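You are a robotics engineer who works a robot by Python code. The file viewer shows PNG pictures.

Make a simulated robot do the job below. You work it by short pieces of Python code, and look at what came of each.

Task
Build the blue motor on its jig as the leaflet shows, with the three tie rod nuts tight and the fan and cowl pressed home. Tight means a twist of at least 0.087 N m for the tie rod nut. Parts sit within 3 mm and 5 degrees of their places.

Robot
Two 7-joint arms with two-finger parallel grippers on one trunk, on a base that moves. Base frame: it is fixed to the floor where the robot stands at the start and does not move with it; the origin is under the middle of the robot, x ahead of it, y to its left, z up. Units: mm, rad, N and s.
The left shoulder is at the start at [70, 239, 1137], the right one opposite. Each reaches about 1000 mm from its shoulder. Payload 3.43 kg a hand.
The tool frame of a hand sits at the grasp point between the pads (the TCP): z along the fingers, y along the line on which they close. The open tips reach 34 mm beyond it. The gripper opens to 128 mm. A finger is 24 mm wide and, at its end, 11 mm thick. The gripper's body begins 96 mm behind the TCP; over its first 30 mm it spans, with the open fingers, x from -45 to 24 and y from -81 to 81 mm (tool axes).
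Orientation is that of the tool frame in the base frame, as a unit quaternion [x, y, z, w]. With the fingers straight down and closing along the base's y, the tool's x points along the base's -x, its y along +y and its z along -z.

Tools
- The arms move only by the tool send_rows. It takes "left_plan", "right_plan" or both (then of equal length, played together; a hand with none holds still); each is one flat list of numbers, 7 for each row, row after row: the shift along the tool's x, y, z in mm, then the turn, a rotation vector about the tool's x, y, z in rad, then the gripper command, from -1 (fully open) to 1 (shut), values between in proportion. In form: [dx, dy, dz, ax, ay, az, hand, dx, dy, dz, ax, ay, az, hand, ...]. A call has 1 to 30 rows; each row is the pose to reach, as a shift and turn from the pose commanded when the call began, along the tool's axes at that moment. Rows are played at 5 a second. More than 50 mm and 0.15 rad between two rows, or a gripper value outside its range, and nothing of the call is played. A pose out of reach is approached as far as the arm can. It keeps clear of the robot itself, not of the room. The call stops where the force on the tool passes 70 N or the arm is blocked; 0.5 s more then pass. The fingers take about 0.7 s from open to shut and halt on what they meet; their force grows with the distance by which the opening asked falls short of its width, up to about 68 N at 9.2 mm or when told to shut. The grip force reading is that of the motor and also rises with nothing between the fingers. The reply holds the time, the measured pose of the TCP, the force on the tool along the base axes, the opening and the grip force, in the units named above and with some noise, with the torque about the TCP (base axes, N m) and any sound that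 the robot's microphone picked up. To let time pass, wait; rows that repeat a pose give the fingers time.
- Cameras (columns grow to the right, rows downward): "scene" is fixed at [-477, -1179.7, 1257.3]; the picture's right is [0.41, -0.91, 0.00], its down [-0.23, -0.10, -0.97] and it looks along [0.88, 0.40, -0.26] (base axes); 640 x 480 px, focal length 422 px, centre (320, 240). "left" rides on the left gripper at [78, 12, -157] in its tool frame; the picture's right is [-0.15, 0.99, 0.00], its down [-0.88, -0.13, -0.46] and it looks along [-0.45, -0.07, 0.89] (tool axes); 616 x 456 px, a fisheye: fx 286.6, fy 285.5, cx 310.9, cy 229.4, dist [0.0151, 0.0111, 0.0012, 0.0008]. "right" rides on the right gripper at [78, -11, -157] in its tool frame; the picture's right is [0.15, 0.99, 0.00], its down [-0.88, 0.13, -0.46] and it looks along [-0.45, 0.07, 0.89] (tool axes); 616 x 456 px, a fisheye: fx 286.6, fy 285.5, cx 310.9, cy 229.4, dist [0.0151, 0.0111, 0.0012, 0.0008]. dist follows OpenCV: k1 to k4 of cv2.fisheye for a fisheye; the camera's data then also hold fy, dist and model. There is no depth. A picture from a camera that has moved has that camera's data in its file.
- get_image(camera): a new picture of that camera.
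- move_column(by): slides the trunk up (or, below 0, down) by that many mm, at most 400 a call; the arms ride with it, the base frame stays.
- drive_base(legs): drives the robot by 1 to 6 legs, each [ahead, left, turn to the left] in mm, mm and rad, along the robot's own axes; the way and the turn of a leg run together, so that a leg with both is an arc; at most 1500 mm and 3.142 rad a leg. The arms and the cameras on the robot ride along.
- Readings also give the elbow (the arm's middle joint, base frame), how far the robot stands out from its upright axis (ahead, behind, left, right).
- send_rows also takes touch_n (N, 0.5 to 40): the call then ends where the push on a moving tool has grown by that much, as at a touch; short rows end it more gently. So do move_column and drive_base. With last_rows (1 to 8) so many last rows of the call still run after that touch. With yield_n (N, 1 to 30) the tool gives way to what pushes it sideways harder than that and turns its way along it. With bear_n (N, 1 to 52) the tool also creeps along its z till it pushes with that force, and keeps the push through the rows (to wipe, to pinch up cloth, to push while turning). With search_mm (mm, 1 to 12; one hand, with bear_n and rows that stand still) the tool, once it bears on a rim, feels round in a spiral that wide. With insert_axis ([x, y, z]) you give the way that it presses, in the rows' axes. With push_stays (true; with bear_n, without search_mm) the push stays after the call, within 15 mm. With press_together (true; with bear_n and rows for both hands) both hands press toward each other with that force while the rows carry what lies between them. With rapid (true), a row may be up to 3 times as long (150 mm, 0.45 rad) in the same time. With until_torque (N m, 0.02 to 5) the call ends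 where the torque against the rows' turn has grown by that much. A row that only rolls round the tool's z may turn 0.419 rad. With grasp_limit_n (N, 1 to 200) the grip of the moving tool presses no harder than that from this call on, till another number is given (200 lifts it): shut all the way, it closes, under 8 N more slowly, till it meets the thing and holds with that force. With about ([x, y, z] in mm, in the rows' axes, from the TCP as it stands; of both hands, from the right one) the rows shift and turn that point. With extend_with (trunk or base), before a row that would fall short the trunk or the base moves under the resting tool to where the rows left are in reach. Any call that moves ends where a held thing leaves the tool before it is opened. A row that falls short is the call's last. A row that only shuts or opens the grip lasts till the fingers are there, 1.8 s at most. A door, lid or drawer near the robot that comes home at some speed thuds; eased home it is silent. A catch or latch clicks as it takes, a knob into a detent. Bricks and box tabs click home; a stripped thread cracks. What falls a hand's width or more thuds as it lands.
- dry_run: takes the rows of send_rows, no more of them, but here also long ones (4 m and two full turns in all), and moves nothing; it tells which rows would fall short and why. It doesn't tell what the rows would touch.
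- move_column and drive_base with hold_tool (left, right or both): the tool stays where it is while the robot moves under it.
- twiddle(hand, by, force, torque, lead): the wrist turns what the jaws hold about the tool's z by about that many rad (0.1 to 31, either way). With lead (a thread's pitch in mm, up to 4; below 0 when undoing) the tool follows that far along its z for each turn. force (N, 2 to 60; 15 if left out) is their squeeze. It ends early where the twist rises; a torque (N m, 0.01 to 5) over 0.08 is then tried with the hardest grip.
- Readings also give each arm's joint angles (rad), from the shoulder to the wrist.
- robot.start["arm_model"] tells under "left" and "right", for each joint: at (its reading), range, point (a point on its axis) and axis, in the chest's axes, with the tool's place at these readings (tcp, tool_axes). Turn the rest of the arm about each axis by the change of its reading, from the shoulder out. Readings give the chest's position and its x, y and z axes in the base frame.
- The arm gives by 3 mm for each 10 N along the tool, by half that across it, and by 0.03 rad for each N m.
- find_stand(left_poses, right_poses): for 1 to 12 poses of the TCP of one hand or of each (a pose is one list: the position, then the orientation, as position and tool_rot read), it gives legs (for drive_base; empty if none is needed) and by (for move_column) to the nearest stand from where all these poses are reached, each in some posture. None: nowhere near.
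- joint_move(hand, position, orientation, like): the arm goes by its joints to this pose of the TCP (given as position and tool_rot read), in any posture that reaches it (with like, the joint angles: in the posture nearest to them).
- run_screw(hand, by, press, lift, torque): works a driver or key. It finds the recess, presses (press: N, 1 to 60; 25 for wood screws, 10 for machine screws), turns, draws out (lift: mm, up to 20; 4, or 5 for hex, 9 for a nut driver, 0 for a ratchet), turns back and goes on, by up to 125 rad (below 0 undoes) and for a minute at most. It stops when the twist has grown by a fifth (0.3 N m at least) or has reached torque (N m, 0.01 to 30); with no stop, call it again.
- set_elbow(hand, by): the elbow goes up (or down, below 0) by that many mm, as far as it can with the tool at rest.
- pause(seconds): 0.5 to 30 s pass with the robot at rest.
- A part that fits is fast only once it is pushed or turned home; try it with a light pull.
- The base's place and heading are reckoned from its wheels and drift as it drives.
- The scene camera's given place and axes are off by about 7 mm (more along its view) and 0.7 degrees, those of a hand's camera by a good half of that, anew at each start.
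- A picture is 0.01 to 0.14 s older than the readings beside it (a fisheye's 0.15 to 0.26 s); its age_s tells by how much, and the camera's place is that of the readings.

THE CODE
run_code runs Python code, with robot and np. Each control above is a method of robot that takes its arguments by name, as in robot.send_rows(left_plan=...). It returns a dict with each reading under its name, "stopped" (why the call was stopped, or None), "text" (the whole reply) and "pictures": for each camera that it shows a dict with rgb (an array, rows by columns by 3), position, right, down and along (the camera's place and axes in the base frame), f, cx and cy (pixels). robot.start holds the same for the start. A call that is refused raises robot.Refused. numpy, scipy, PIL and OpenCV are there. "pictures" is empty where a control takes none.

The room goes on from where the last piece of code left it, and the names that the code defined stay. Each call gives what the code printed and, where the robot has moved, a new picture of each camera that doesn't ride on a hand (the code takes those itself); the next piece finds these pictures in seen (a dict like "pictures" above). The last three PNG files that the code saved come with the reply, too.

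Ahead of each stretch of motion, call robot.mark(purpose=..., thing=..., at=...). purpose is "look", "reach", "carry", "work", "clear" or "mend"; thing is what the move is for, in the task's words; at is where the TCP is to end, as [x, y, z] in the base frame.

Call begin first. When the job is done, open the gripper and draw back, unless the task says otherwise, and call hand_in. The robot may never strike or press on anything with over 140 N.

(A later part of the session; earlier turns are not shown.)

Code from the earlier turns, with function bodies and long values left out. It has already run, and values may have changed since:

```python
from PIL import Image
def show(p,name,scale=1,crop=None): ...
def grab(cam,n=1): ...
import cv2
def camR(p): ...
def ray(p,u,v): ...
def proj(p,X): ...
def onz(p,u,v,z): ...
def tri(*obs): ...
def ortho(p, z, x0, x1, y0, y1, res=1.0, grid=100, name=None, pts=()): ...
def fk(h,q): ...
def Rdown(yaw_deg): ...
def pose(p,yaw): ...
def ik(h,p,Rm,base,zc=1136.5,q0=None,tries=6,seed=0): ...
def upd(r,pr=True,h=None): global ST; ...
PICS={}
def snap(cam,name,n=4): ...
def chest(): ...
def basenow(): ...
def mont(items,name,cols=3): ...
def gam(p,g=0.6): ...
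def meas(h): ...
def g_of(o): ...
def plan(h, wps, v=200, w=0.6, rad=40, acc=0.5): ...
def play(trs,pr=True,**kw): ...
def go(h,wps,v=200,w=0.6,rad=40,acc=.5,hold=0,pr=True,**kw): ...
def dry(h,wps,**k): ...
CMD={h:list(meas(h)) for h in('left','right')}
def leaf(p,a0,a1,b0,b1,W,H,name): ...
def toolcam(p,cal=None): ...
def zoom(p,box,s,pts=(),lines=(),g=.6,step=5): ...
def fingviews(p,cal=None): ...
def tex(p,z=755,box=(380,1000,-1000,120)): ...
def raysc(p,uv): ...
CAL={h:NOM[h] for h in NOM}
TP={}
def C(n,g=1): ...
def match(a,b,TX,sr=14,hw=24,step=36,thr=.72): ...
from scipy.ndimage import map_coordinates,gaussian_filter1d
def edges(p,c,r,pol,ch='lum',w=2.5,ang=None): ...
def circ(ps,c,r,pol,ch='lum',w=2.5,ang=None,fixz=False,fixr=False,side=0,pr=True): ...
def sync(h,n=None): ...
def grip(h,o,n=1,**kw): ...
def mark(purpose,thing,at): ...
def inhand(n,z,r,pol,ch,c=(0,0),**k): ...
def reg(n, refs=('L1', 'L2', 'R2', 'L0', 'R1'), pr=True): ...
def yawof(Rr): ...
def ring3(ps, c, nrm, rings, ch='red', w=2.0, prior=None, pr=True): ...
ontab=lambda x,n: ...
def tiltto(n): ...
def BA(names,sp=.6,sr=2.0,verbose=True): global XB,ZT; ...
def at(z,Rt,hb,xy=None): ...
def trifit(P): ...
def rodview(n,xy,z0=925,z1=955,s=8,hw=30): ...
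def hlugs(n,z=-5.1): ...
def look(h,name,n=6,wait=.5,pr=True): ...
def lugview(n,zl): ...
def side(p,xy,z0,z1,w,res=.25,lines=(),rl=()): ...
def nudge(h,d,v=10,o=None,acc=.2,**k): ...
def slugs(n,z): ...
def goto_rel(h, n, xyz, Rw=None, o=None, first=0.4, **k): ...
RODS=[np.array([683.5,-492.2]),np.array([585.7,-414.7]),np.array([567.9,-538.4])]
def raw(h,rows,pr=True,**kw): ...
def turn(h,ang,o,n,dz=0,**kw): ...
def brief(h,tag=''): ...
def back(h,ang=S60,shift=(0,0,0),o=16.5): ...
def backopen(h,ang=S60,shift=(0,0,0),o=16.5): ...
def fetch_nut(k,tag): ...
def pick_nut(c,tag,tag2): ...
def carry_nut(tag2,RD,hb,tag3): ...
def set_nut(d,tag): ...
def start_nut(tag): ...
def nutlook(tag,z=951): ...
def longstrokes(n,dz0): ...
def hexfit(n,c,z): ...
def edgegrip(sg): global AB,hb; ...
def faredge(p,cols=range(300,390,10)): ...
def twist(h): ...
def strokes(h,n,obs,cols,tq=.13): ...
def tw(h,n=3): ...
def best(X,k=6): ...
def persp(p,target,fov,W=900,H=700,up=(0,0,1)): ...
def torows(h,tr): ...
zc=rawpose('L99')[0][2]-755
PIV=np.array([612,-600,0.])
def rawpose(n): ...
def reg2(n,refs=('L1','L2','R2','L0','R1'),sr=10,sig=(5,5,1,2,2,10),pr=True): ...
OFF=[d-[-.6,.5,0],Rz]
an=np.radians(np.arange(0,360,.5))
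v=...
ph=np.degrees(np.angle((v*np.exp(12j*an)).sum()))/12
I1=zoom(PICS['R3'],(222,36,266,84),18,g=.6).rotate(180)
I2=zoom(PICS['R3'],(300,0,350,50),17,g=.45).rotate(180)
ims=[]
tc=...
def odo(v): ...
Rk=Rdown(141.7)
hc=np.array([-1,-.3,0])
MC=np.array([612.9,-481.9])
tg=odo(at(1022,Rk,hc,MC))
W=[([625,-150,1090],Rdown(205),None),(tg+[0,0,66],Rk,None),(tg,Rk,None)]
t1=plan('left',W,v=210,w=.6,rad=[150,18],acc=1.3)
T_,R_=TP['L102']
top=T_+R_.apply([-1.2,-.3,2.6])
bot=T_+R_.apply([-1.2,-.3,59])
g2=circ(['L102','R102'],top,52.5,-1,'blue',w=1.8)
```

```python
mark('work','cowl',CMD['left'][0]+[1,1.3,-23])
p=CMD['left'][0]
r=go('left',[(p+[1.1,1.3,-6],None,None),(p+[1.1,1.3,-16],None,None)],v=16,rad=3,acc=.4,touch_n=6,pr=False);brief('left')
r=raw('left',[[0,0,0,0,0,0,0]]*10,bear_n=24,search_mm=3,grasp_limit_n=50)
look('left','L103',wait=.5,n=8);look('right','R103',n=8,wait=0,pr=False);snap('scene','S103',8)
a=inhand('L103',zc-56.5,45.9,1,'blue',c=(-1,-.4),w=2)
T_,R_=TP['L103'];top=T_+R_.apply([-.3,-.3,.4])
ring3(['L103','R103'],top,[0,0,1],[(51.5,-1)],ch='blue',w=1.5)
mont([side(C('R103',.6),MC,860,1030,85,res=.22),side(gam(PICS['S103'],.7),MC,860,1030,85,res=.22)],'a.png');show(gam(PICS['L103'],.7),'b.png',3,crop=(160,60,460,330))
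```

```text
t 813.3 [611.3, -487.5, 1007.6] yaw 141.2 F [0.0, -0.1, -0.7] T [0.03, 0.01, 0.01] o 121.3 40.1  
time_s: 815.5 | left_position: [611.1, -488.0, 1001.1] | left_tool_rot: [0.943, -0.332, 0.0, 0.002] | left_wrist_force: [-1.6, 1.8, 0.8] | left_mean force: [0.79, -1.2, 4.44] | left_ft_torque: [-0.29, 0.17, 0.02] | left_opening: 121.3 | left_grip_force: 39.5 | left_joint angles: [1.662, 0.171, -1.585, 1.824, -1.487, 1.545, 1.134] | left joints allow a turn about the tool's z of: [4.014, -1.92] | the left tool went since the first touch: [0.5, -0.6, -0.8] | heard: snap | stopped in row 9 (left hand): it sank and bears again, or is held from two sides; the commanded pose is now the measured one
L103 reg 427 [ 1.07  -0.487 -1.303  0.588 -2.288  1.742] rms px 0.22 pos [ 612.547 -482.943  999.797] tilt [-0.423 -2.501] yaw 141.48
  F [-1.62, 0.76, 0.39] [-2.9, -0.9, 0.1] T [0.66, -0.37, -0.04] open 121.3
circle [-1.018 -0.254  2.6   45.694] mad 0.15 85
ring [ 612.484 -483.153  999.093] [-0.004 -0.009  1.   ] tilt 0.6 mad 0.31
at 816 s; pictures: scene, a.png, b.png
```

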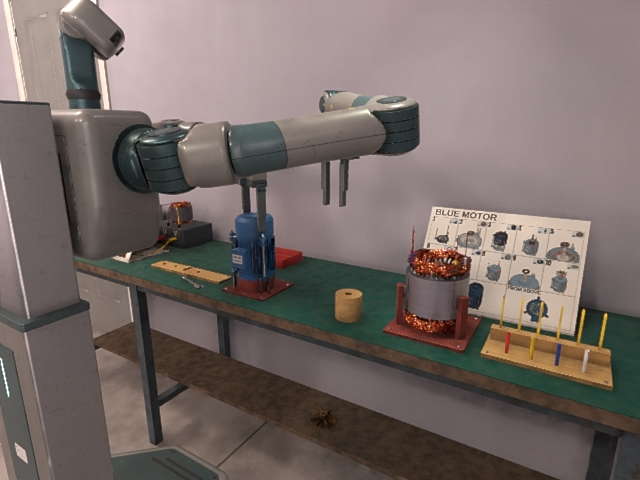

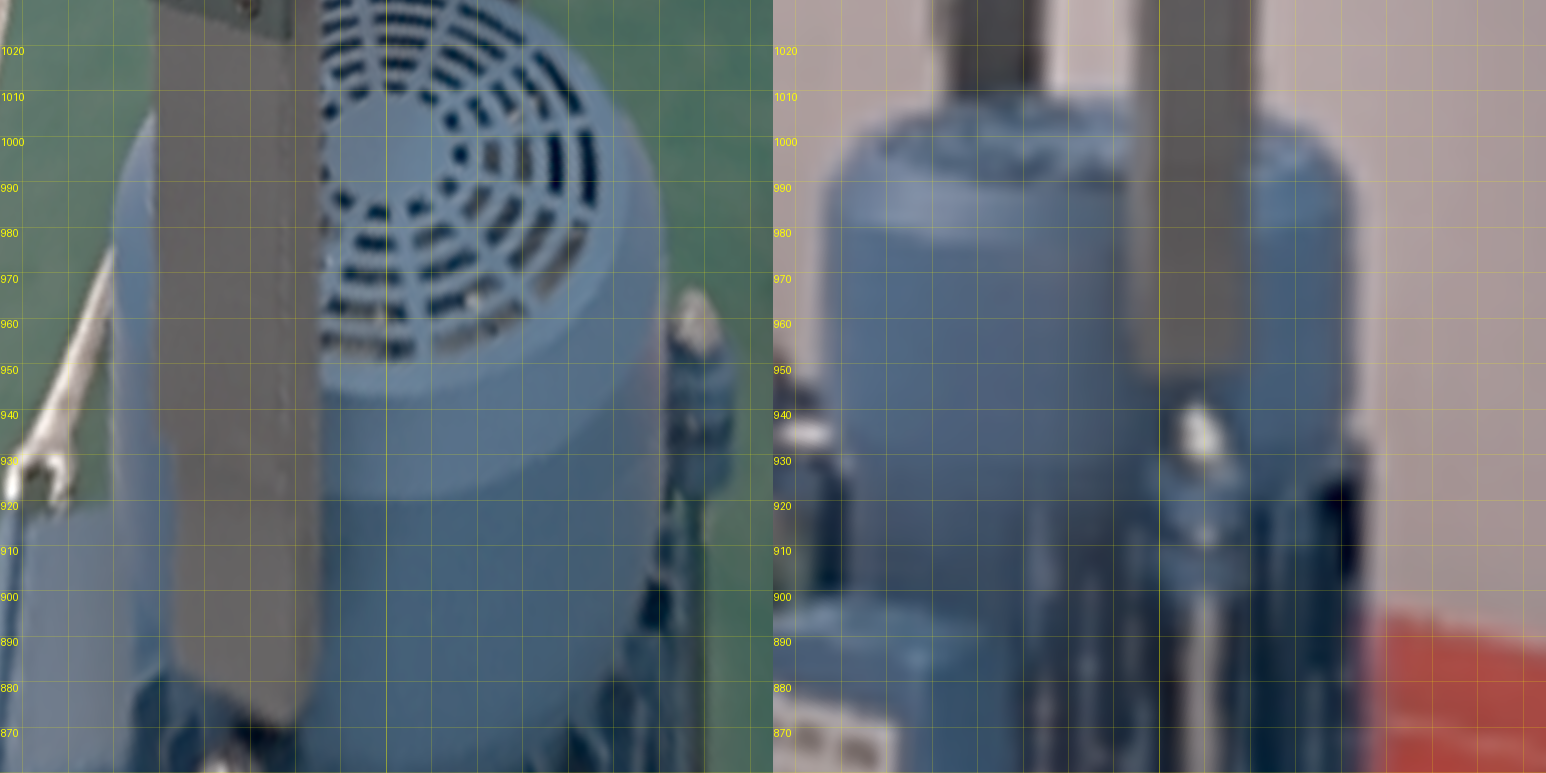

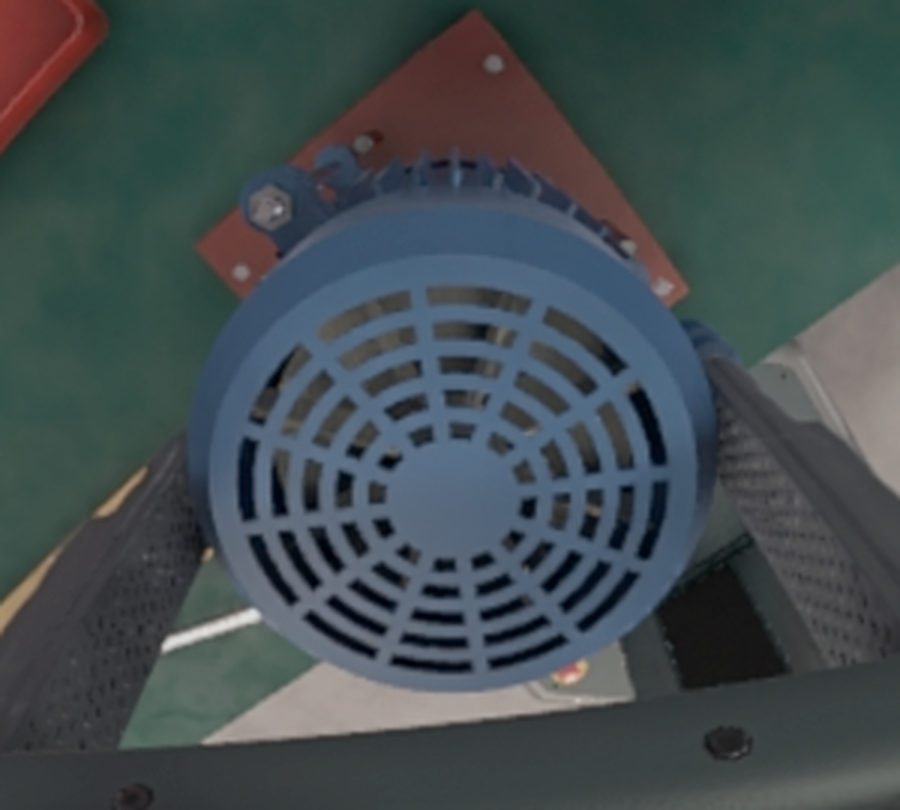

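```python
mark('work','cowl',CMD['left'][0])
r=nudge('left',[0,0,3.0],v=6,hold=4)
look('left','L104',wait=.5,n=8);look('right','R104',n=8,wait=0,pr=False)
a=inhand('L104',zc-56.5,45.9,1,'blue',c=(-1,-.4),w=2)
ring3(['L104','R104'],top,[0,0,1],[(51.5,-1)],ch='blue',w=1.5)
```

```text
time_s: 817.7 | left_position: [611.2, -488.0, 1001.1] | left_tool_rot: [0.943, -0.332, -0.001, 0.002] | left_wrist_force: [-1.0, -2.4, -8.8] | left_mean force: [-1.37, -2.71, -8.59] | left_ft_torque: [-0.57, 0.32, -0.1] | left_opening: 121.3 | left_grip_force: 39.5 | left_joint angles: [1.662, 0.173, -1.585, 1.827, -1.487, 1.546, 1.136] | left joints allow a turn about the tool's z of: [4.014, -1.92]
left meas-cmd [ 0.1  0.  -3. ] [-3.123  3.202 -8.571]
L104 reg 429 [ 1.132 -0.406 -1.253  0.774 -2.441  1.669] rms px 0.23 pos [ 612.709 -482.962  999.847] tilt [-1.597 -1.446] yaw 141.46
  F [-1.19, -2.89, -8.97] [-0.9, -3.6, -10.5] T [0.69, -0.37, 0.12] open 121.3
circle [-1.035 -0.222  2.6   45.703] mad 0.14 85
ring [ 612.599 -483.028  999.286] [-0.003 -0.002  1.   ] tilt 0.2 mad 0.37
at 818 s; pictures: scene
```

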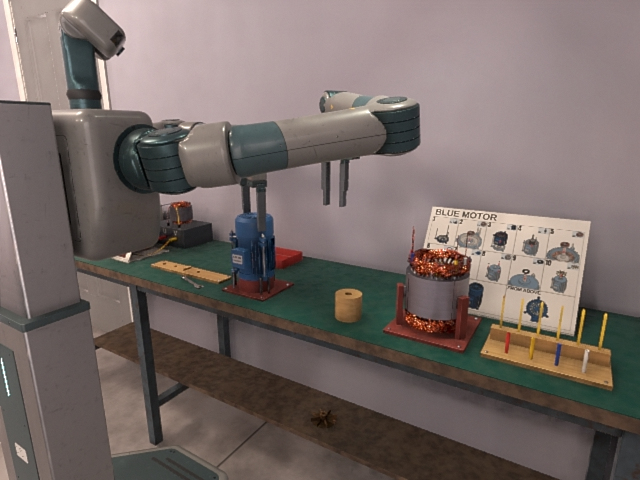

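```python
end=np.array([560,-370,1100.])
mark('clear','cowl',end)
grip('left',128,pr=False);brief('left','open')
p=CMD['left'][0]
r=go('left',[(p+[0,0,92],None,None),(end,None,None)],v=130,rad=35,acc=.9)
look('left','L105',wait=1,n=8);look('right','R105',n=8,wait=0,pr=False);snap('scene','S105',8)
ring3(['L105','R105'],top,[0,0,1],[(51.5,-1)],ch='blue',w=1.5)
for rd in RODS: print(rd,hexfit('L105',rd,946.5))
show(gam(PICS['L105'],.7),'a.png',1.8);mont([side(C('R105',.6),MC,740,1030,100,res=.35),side(gam(PICS['S105'],.7),MC,740,1030,100,res=.35),side(gam(PICS['S24'],.7),MC,740,1030,100,res=.35)],'b.png')
mont([Image.fromarray(PICS['S0']['rgb']).resize((960,720)),Image.fromarray(PICS['S105']['rgb']).resize((960,720))],'c.png')
```

```text
open t 819.8 [611.5, -486.7, 1001.6] yaw 141.2 F [-0.5, 0.0, -0.7] T [0.02, -0.01, 0.02] o 128.1 0.1  
time_s: 823.0 | left_position: [559.3, -369.5, 1098.1] | left_tool_rot: [0.943, -0.332, -0.002, 0.001] | left_wrist_force: [0.0, 0.4, -0.3] | left_ft_torque: [0.03, -0.01, 0.0] | left_opening: 128.1 | left_grip_force: 0.1 | left_joint angles: [1.801, 0.422, -1.433, 2.152, -1.269, 1.644, 1.239] | left joints allow a turn about the tool's z of: [4.189, -2.618]
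left meas-cmd [-0.7  0.5 -1.9] [-0.577  4.436 -8.571]
L105 reg 347 [ 1.086 -0.244 -0.054  0.038 -2.696  1.744] rms px 0.18 pos [ 560.51  -364.455 1098.046] tilt [-2.37  -0.134] yaw 141.47
  F [-0.13, -0.22, 0.06] [0.5, -0.1, -0.2] T [0.01, -0.02, -0.02] open 128.1
ring [ 612.071 -482.968 1001.723] [-0.008  0.054  0.999] tilt 3.1 mad 0.64
[ 683.3 -492.9] [ 681.958 -492.188    4.082]
[ 585.7 -415.2] [ 585.007 -415.356   33.062]
[ 567.7 -538.8] [ 566.398 -539.34    10.851]
at 824 s; pictures: scene, a.png, b.png, c.png
```

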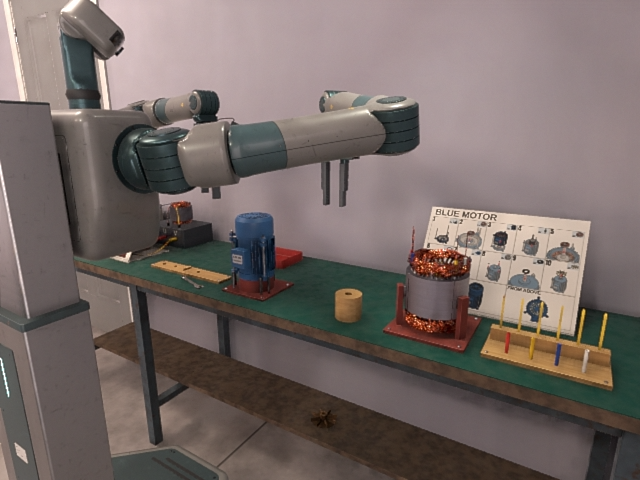

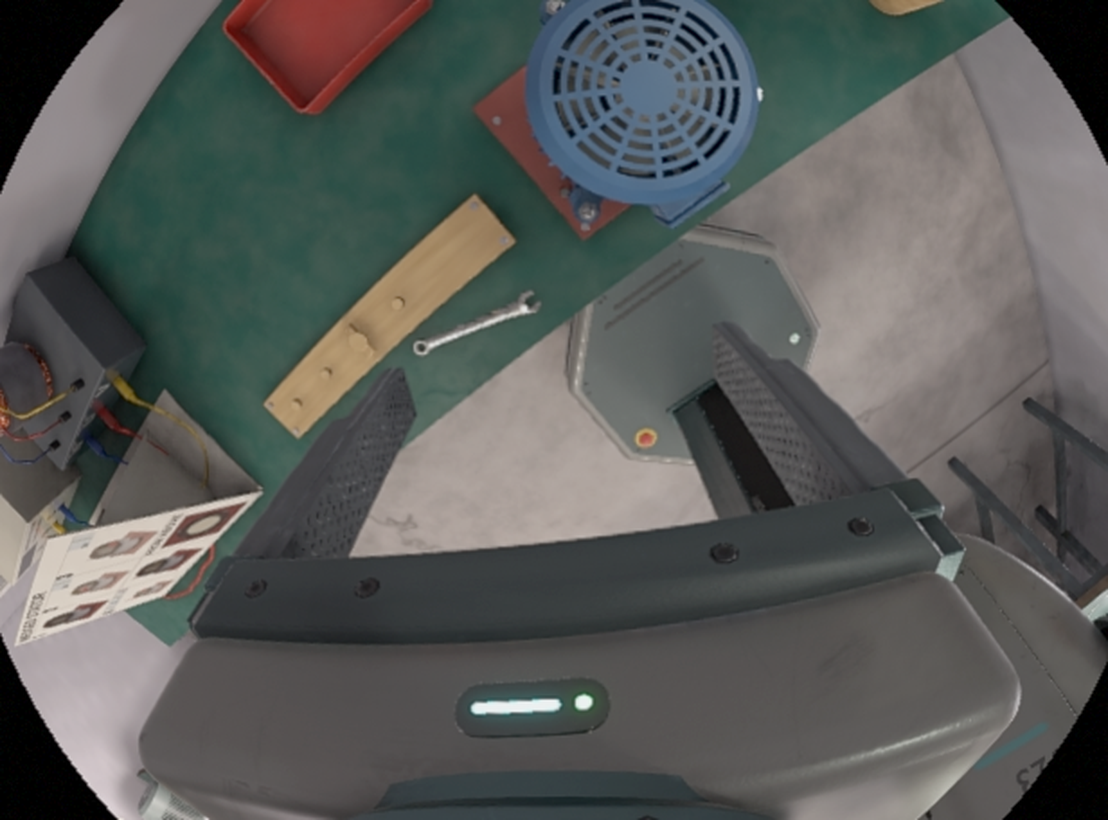

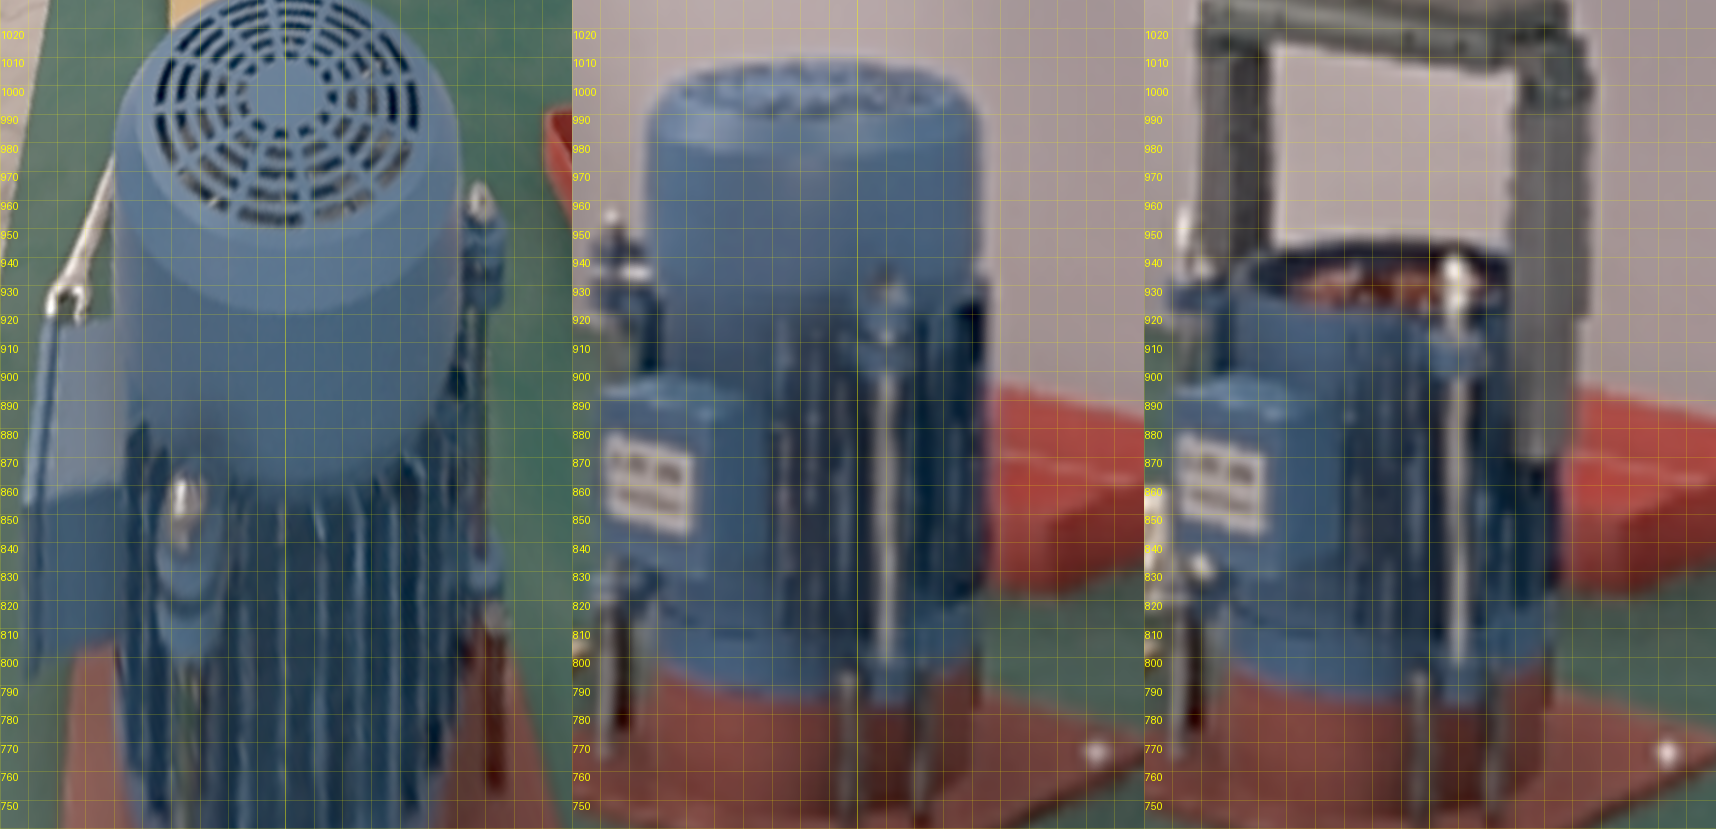

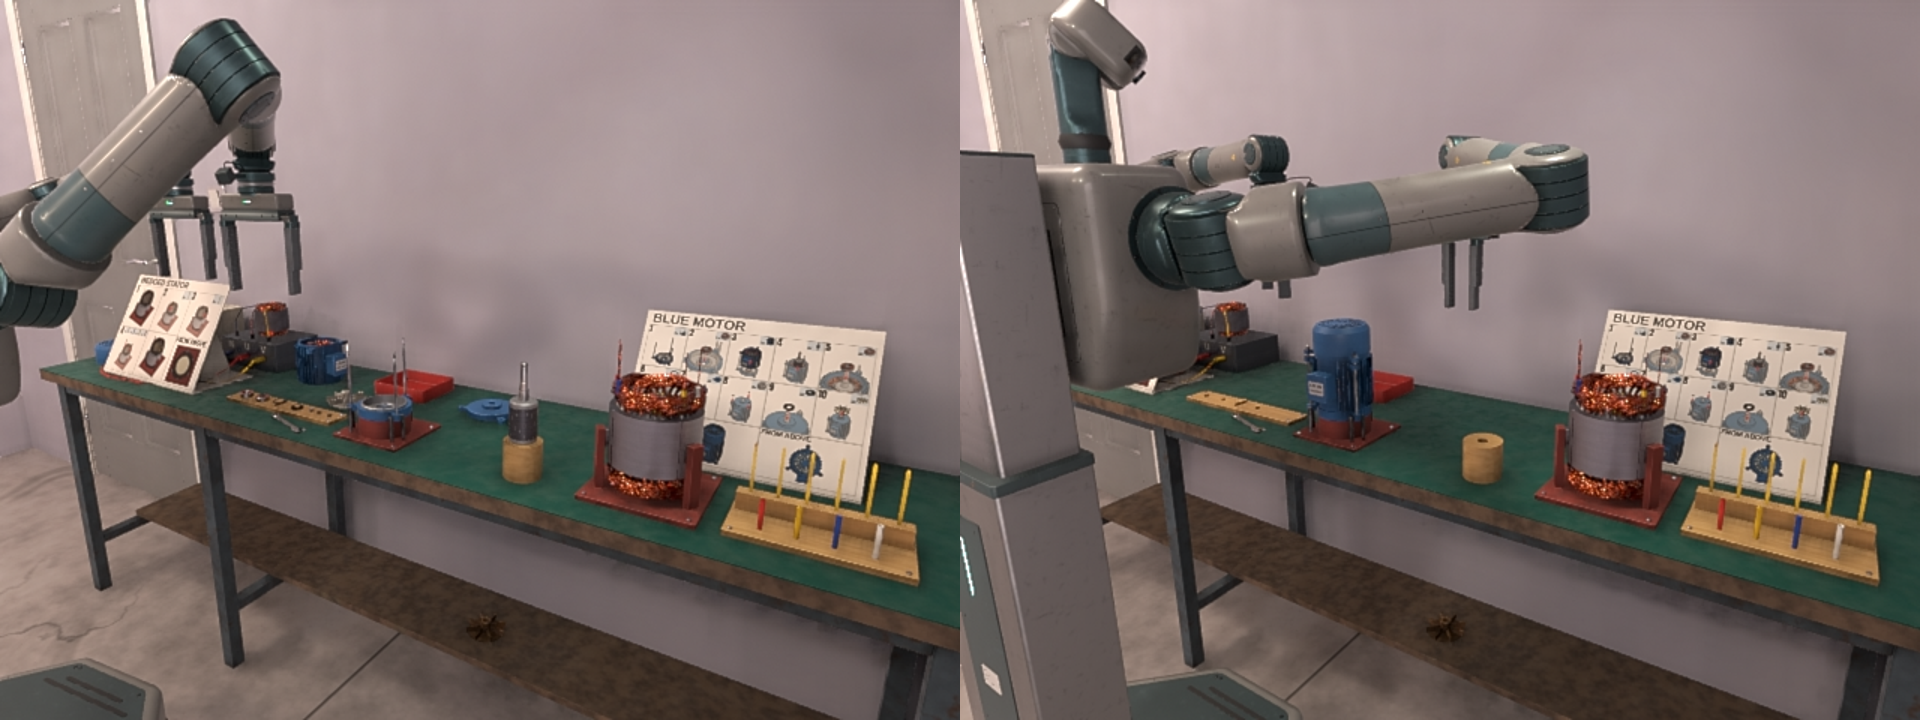

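```python
for ns in(['L104','R104'],['L105','R105'],['R105']):
    ring3(ns,[612.6,-482.6,998.8],[0,0,1],[(45.6,1),(13.6,-1)],ch='lum',w=1.5)
mont([(C(n,.7),[*MC,999.2],68,[(*MC,45.6),(*MC,51.5),(*MC,13.6)]) for n in('R104','R105','L105')],'a.png')
```

```text
ring [ 612.62  -482.631  998.542] [ 0.003 -0.     1.   ] tilt 0.2 mad 0.30
ring [ 612.245 -482.062  998.062] [-0.005  0.001  1.   ] tilt 0.3 mad 0.45
ring [ 612.846 -482.637  998.391] [ 0.001 -0.001  1.   ] tilt 0.1 mad 0.29
at 824 s; pictures: a.png
```

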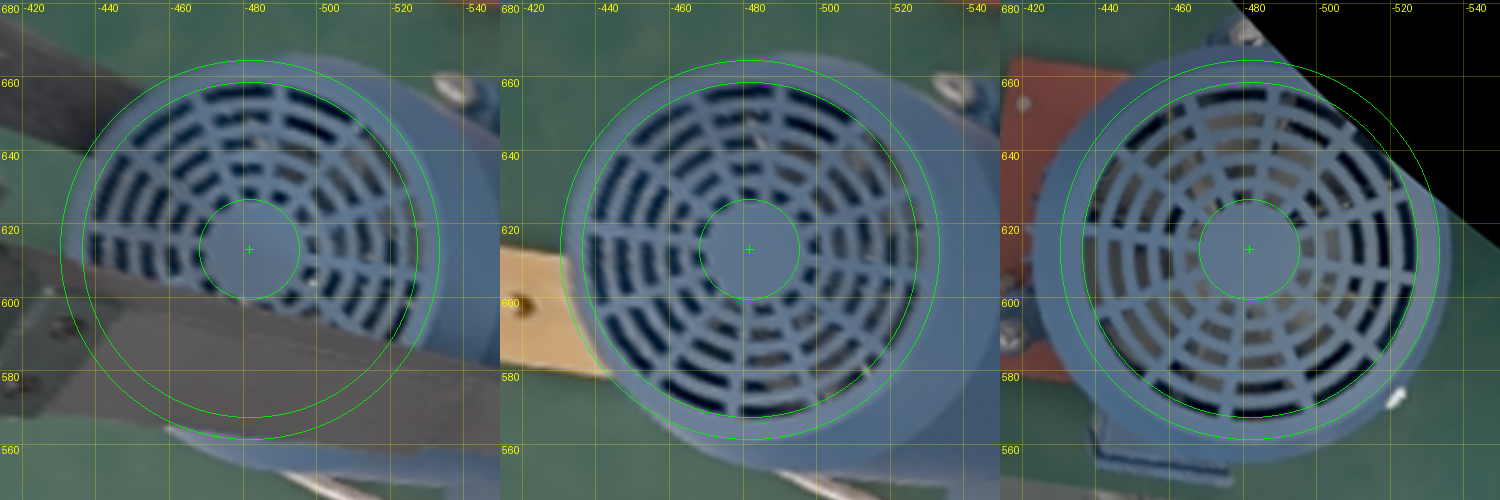

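Request:
hand_in()

```text
Handed in.
```

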